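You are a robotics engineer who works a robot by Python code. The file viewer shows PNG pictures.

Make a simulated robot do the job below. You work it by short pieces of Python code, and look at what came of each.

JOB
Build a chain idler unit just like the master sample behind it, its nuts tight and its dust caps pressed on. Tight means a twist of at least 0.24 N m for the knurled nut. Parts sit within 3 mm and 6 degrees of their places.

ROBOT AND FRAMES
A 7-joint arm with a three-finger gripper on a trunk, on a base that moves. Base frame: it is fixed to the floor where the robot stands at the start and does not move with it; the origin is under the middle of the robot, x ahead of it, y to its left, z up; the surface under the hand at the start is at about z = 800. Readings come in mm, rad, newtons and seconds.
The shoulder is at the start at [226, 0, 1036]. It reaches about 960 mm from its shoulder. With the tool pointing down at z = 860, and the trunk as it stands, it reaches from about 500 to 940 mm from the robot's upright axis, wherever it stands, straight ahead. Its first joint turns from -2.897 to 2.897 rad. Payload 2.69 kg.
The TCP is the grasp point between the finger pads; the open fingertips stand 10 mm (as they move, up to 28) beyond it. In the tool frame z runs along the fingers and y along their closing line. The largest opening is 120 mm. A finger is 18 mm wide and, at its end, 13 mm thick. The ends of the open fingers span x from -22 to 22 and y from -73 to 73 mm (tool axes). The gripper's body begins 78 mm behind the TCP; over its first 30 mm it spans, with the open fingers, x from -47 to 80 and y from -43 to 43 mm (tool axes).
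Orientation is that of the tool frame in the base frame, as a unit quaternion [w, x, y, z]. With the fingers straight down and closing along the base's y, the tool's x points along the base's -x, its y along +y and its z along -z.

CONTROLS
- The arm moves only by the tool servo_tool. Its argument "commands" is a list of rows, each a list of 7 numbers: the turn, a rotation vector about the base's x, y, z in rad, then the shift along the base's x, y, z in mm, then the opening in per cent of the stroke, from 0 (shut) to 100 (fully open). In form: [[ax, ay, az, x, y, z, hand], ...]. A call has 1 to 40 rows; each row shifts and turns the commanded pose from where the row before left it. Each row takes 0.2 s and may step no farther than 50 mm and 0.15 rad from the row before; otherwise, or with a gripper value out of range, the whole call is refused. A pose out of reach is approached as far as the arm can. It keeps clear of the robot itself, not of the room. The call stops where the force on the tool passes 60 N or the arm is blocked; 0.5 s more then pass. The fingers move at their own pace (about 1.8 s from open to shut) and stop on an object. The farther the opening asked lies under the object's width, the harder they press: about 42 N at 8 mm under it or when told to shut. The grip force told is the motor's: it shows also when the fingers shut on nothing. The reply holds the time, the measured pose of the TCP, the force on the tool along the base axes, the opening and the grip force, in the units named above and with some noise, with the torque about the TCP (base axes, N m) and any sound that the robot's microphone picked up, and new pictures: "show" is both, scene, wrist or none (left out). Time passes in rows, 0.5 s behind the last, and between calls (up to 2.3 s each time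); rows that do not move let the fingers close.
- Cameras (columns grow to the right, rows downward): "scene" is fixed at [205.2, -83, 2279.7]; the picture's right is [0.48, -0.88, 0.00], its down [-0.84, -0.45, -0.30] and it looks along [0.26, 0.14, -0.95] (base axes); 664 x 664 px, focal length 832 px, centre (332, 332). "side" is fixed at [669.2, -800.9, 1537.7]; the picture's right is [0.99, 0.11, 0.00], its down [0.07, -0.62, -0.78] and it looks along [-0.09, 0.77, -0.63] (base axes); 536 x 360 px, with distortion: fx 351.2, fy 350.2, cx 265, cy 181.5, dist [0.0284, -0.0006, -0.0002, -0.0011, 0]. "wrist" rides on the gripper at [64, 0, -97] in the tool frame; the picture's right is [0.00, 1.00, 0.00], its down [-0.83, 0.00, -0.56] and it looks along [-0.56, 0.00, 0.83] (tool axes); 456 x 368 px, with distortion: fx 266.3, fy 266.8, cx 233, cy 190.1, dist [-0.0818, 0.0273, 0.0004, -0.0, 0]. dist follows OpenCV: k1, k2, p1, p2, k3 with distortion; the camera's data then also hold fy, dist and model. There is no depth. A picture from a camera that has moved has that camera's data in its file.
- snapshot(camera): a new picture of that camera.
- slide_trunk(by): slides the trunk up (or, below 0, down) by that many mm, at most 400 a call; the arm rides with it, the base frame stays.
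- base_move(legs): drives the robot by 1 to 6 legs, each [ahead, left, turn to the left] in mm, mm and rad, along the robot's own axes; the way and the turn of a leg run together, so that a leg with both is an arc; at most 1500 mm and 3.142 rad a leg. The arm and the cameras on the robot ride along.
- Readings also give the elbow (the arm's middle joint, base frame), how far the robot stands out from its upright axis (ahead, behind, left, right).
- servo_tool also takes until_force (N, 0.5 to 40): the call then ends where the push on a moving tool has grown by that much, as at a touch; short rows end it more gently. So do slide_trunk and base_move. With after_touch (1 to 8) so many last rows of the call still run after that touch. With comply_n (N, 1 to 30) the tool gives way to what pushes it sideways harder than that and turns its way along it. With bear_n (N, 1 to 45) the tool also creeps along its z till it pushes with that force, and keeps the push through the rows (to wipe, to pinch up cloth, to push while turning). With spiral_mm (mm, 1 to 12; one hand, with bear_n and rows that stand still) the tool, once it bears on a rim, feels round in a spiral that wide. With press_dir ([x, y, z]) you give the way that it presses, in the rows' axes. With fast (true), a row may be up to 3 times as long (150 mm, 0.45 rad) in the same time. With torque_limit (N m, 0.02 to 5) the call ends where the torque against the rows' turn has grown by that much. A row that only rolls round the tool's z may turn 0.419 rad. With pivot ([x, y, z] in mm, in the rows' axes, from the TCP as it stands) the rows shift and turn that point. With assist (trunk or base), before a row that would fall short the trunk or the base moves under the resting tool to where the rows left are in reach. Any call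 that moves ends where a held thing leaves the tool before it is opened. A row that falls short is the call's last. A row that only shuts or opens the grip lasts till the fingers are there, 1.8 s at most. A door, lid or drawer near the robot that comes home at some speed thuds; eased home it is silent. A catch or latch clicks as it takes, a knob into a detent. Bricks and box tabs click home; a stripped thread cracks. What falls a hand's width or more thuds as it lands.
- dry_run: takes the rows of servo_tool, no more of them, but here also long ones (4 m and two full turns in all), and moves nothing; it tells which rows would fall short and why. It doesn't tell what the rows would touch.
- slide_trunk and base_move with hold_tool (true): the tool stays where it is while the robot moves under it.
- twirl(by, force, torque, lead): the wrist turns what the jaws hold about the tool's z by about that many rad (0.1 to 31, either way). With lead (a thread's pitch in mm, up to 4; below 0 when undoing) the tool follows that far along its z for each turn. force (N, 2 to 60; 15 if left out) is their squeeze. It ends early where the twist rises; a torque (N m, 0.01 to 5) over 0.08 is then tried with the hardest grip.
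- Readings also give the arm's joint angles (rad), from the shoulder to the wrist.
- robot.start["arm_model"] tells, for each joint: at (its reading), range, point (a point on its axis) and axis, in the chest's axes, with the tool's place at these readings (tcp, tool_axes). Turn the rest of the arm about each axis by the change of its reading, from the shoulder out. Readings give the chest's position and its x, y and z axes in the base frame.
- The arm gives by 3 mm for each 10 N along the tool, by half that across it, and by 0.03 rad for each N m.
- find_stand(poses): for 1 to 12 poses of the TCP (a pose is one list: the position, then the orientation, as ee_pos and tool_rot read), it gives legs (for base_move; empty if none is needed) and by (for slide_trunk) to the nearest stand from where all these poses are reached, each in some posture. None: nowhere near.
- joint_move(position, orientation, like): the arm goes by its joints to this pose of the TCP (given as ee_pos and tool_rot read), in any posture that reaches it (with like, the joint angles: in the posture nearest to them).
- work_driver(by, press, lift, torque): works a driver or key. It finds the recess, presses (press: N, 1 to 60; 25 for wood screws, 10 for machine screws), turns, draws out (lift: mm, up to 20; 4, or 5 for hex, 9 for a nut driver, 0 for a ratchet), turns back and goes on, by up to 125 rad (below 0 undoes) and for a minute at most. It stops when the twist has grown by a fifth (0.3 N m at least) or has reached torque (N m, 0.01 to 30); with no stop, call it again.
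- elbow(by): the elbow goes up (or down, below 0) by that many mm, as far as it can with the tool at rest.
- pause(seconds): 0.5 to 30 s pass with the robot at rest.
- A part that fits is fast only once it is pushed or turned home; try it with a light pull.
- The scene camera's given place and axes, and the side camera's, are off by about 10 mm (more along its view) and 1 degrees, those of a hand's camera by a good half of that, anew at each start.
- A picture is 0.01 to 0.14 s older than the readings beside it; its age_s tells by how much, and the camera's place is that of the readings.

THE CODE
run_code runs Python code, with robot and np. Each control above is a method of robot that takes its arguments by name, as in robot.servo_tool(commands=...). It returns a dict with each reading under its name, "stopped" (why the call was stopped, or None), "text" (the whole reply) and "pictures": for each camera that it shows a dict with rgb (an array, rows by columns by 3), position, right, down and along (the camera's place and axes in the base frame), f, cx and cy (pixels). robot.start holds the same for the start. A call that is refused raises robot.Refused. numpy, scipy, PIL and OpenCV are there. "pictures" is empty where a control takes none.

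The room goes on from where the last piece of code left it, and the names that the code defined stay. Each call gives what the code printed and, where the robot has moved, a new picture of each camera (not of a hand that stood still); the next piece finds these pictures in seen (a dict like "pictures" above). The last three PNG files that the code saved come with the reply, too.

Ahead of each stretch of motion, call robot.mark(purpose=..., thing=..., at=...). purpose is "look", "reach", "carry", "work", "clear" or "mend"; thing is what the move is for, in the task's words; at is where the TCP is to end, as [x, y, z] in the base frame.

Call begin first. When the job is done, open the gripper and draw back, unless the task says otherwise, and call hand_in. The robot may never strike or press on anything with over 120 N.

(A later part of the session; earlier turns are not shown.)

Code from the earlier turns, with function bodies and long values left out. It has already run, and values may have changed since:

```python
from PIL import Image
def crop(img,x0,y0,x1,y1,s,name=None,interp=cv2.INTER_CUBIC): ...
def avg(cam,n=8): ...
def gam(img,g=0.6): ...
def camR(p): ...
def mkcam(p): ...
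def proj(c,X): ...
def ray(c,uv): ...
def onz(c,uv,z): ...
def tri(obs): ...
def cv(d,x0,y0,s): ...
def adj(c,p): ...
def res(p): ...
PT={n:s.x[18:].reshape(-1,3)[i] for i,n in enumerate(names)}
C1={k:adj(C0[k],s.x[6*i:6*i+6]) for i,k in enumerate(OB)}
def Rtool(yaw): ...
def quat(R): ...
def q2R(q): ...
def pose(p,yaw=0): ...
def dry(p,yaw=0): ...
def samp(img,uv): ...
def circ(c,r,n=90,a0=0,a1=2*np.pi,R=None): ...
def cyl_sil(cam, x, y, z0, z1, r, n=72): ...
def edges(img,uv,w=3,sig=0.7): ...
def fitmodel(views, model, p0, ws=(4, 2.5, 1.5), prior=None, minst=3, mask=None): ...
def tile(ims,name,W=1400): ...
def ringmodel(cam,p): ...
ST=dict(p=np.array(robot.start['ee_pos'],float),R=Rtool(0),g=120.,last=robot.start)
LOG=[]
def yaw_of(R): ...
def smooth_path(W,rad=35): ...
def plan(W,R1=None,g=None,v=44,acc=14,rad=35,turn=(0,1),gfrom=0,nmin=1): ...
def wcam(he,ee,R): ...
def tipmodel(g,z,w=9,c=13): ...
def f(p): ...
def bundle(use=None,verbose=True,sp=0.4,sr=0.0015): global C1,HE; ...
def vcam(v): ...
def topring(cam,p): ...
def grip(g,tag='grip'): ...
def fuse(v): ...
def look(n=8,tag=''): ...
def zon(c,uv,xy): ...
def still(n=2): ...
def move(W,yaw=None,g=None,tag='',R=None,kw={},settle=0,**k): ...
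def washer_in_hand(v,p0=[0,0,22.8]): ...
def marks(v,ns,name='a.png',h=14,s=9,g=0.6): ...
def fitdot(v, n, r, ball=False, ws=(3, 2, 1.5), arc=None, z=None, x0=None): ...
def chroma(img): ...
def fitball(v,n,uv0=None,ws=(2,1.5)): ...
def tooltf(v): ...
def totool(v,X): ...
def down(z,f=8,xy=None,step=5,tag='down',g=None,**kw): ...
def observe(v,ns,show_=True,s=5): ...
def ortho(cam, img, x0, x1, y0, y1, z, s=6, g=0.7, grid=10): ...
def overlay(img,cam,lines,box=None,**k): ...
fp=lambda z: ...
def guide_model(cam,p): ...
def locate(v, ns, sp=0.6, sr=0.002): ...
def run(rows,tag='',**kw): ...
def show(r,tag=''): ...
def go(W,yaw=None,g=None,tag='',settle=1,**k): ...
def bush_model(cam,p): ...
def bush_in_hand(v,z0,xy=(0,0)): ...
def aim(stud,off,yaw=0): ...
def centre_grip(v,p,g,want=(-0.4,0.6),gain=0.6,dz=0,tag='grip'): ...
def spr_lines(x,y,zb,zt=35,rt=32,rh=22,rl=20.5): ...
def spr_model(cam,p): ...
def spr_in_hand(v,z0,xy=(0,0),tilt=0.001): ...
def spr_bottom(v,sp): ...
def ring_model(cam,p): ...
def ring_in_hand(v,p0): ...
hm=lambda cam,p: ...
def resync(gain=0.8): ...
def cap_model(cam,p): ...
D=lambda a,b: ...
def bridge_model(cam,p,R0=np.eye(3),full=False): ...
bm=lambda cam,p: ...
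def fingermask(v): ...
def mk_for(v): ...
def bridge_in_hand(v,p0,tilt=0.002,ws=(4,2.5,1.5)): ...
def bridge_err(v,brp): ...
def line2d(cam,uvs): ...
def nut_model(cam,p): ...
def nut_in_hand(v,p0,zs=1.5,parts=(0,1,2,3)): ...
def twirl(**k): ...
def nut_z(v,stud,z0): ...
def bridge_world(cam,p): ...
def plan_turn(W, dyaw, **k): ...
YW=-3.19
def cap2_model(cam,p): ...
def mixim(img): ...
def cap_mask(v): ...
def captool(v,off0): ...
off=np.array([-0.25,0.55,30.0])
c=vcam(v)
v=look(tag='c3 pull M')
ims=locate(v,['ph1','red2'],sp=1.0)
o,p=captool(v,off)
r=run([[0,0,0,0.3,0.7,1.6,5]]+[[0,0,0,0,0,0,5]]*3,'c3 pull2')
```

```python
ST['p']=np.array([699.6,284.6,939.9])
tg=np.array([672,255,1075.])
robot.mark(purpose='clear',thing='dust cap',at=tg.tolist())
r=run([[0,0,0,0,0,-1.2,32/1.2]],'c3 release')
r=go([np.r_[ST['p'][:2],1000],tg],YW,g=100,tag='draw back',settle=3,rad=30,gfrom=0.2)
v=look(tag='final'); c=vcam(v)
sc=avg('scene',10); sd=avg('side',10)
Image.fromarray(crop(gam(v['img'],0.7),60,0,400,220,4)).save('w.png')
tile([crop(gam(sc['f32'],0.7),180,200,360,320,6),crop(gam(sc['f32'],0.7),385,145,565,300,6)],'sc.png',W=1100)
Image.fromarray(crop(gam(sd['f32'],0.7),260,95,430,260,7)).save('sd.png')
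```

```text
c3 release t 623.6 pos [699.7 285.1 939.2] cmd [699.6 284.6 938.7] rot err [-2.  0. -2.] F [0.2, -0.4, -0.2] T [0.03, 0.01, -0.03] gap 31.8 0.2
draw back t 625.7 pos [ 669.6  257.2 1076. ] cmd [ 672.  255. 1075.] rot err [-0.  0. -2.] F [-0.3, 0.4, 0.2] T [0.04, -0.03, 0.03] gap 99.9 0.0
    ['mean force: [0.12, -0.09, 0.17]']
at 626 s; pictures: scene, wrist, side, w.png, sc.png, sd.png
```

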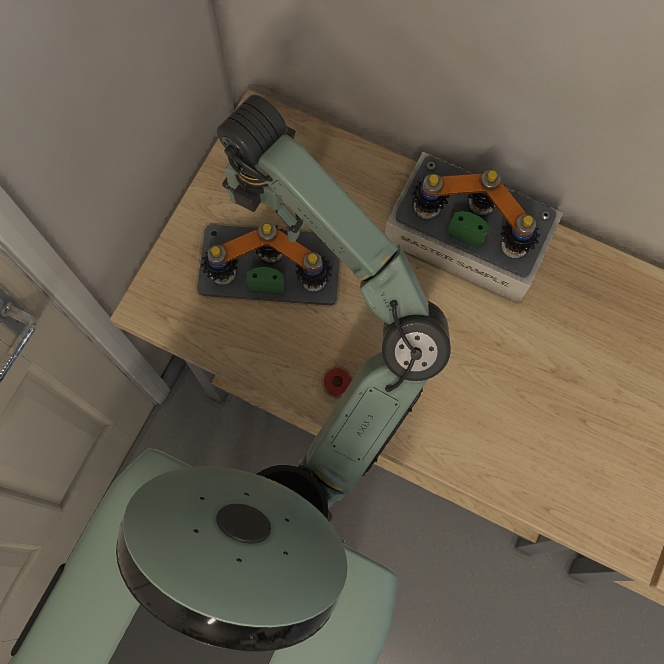

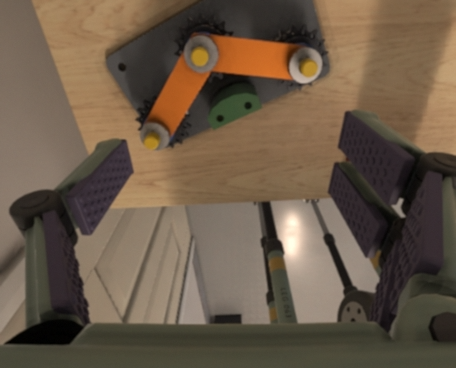

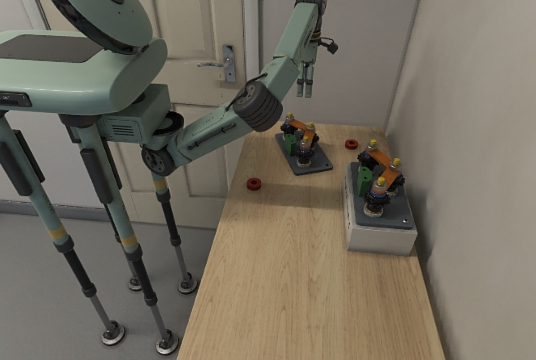

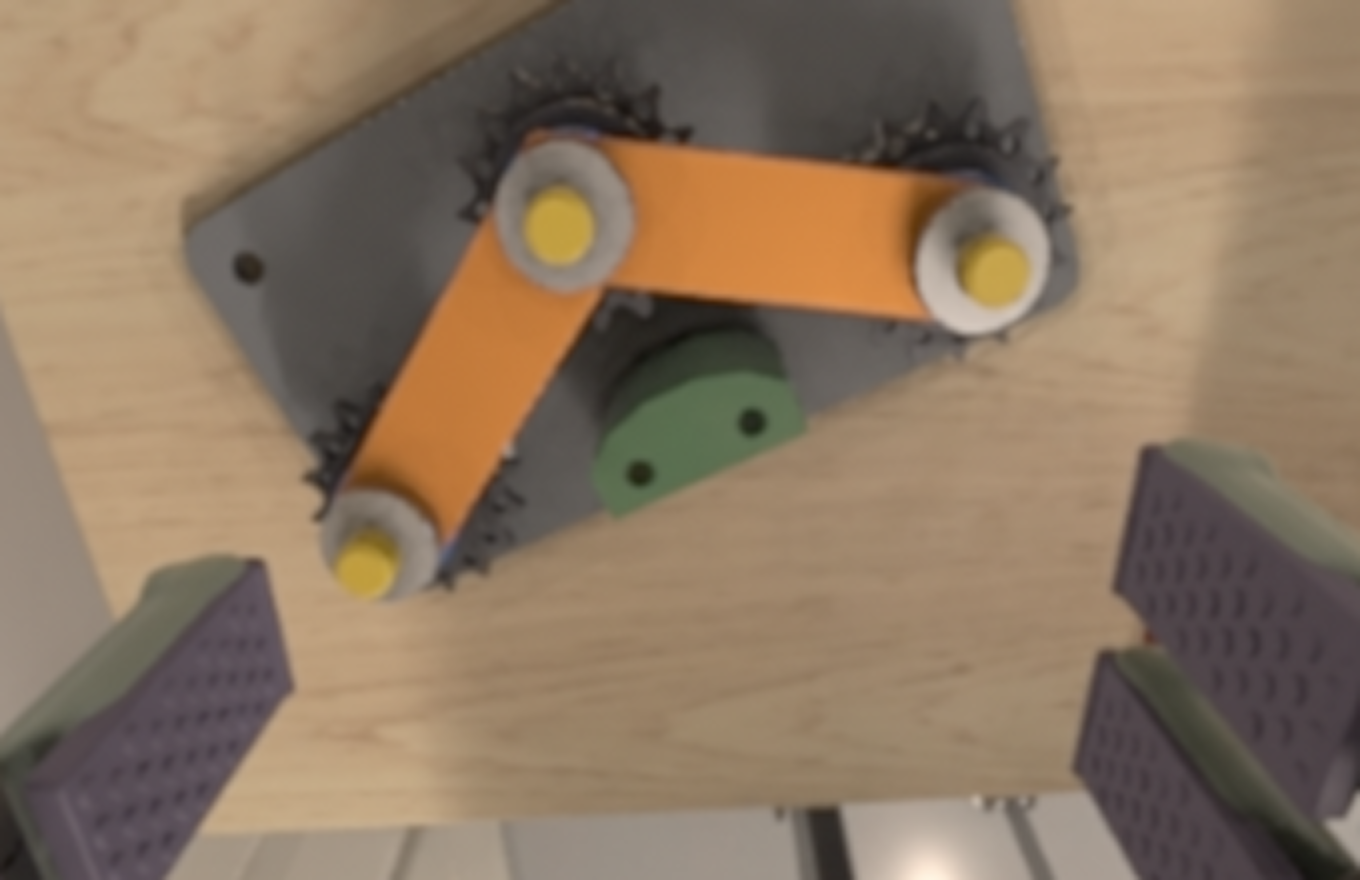

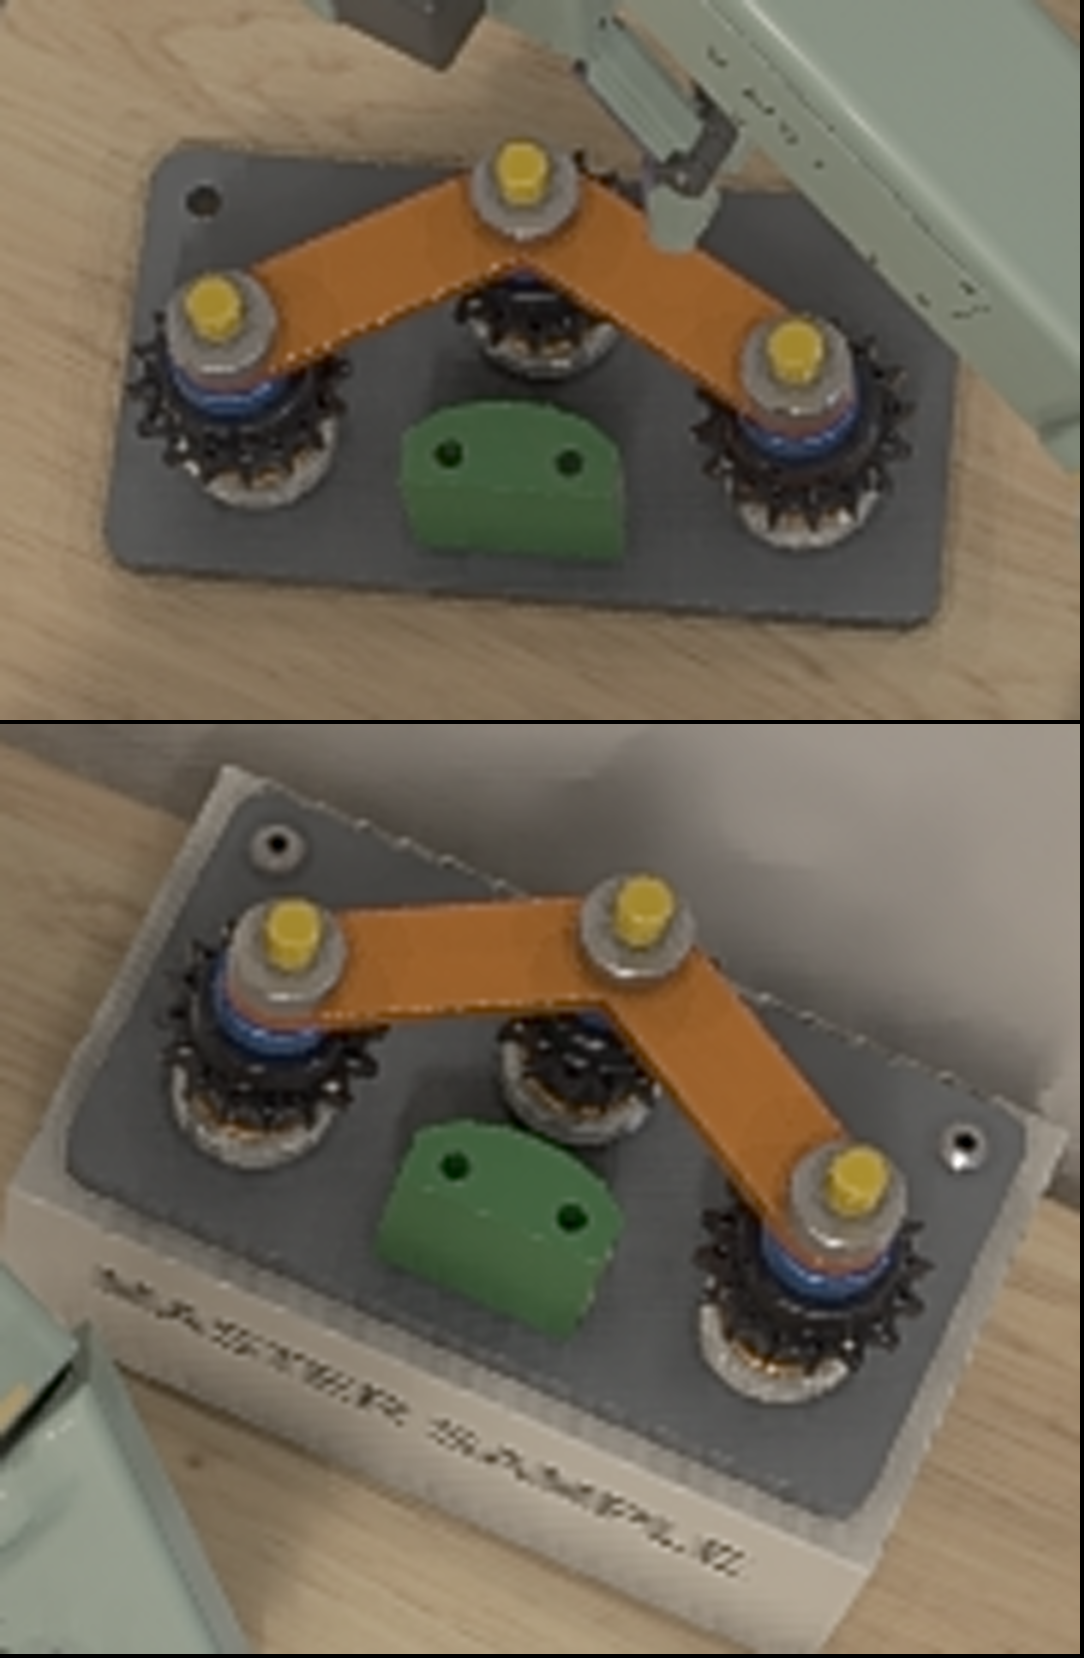

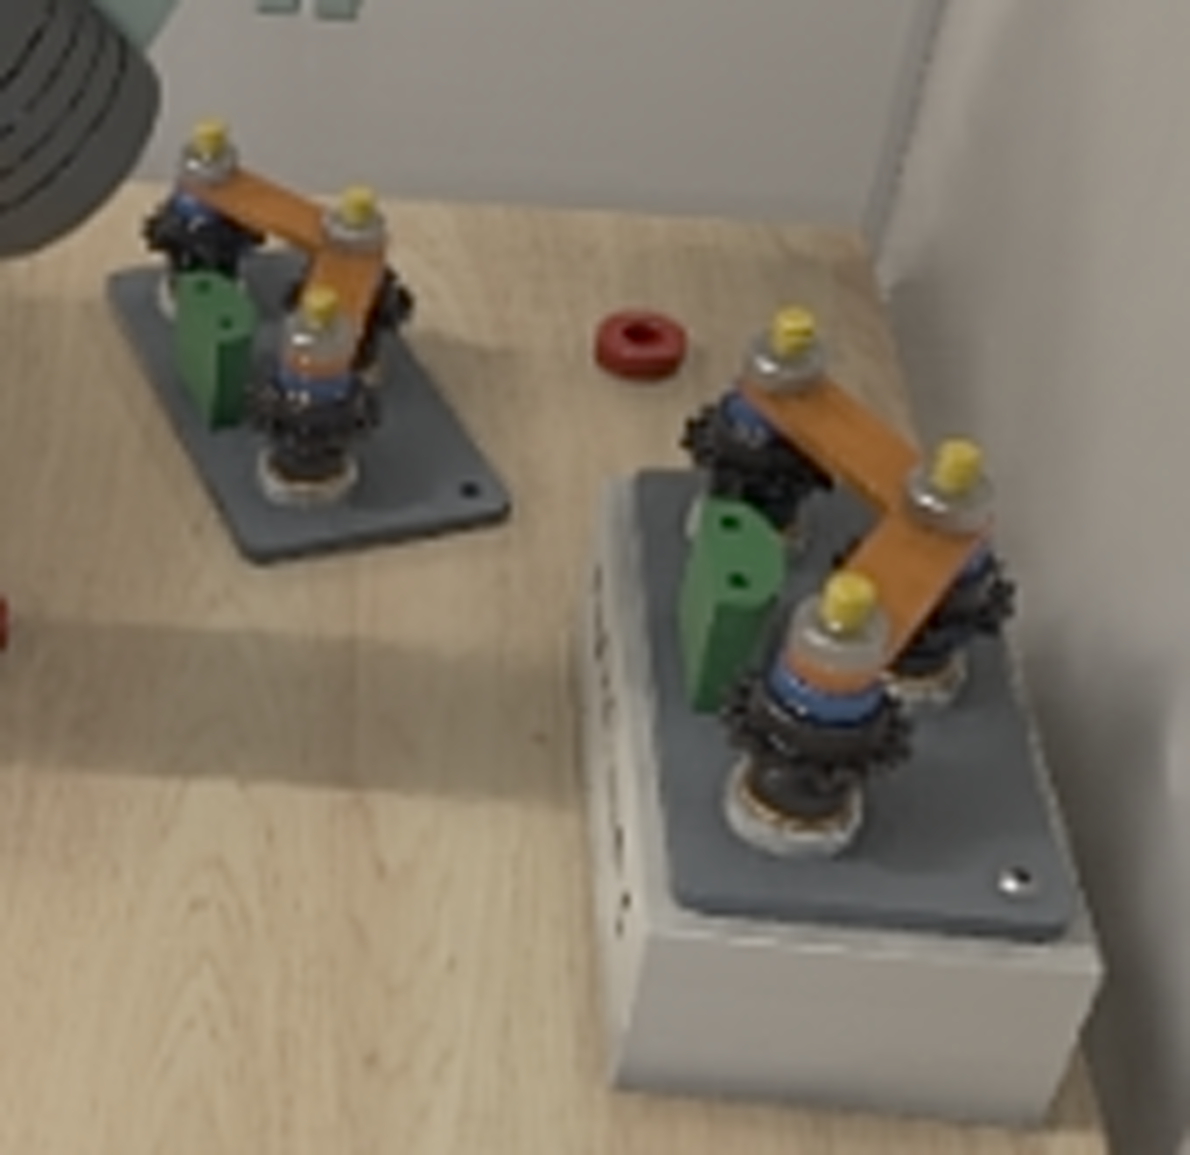

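```python
print(C1.keys())
cs=C1['side']
def yel(img,uv,w=7):
    x0,y0=int(round(uv[0]))-w,int(round(uv[1]))-w
    s=img[y0:y0+2*w+1,x0:x0+2*w+1].astype(float)
    k=np.clip((np.minimum(s[...,0],s[...,1])-s[...,2])/(s.sum(-1)+10)-0.13,0,None)*(s[...,1]>0.72*s[...,0])
    Y,X=np.mgrid[:2*w+1,:2*w+1]; return np.array([(k*X).sum()/k.sum()+x0,(k*Y).sum()/k.sum()+y0])
for n,z0,base in [('tipL',914,0),('tipM',914,0),('tipR',914,0),('mcL',1004.4,90.4),('mcM',1004.4,90.4),('mcR',1004.4,90.4)]:
    X=np.r_[PT[n][:2],z0]; uv=proj(cs,X[None])[0]; m=yel(sd['f32'],uv,5 if base==0 else 6)
    d=proj(cs,(X+[0,0,1])[None])[0]-uv
    print(n,'cap middle z',round(z0+(m-uv)@d/(d@d)-base,1),(m-uv).round(2))
ims=locate(v,['G1','G2','ph1'],sp=1.5); c=vcam(v)
for n in ['tipL','tipM','tipR']:
    p,e,E=fitmodel([(c,chroma(v['img']))],cap_model,[*PT[n][:2],920,7.3,12.4,0],prior=[5,5,0.05,0.3,0.3,1],ws=(2.5,1.5))
    print(n,'cap off axis',(p[:2]-PT[n][:2]).round(2))
Image.fromarray(crop(gam(robot.start['pictures']['scene']['rgb'].astype(np.float32),0.7),90,70,664,664,2.2)).save('st.png')
```

```text
dict_keys(['scene', 'side', 'wrist'])
tipL cap middle z 913.8 [-0.26  0.04]
tipM cap middle z 914.0 [-0.21 -0.01]
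tipR cap middle z 915.6 [-0.48 -0.45]
mcL cap middle z 914.7 [-0.31 -0.28]
mcM cap middle z 913.5 [-0.39  0.06]
mcR cap middle z 914.0 [-0.28 -0.07]
G1 r 3.92 e 0.06 d [-0.2   0.53] | G2 r 3.97 e 0.03 d [-0.12  0.51] | ph1 r 4.86 e 0.02 d [0.03 0.56] | 
dq [-0.13  0.04  0.24] [ 0.07 -0.46 -0.19] res [ 0.  -0.1  0.  -0.  -0.   0.1]
tipL cap off axis [0.32 0.07]
tipM cap off axis [0.07 0.06]
tipR cap off axis [ 0.39 -0.01]
at 626 s; pictures: st.png
```

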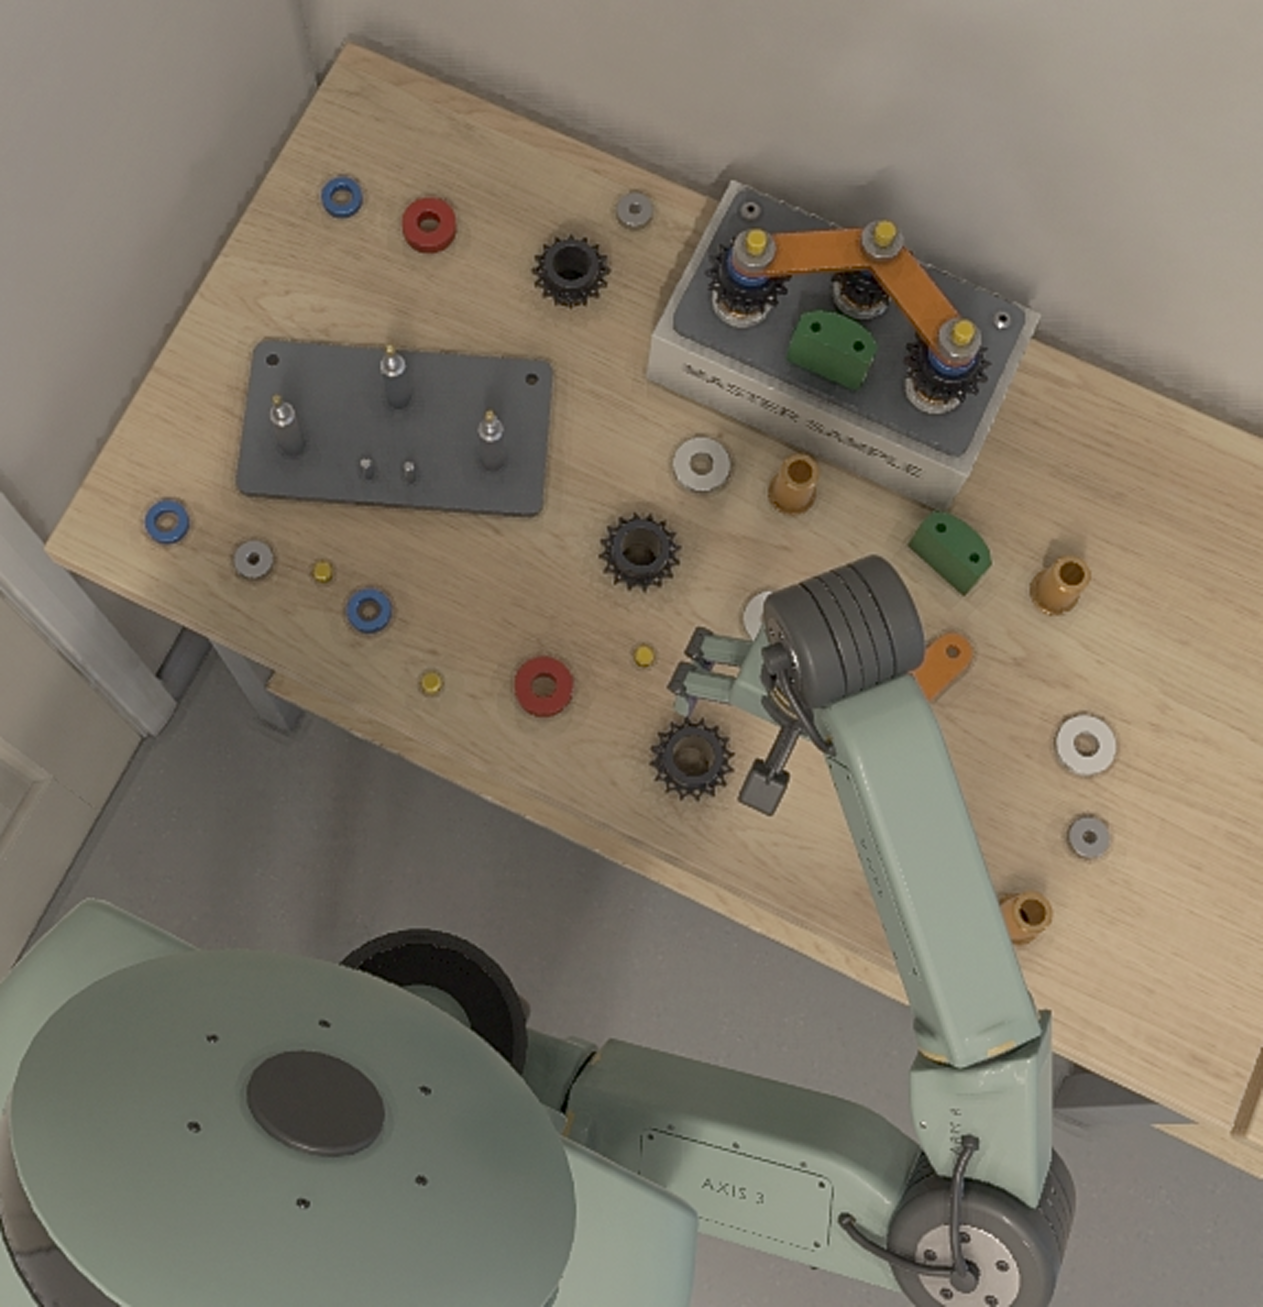

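Request:
hand_in()

```text
Handed in.
```

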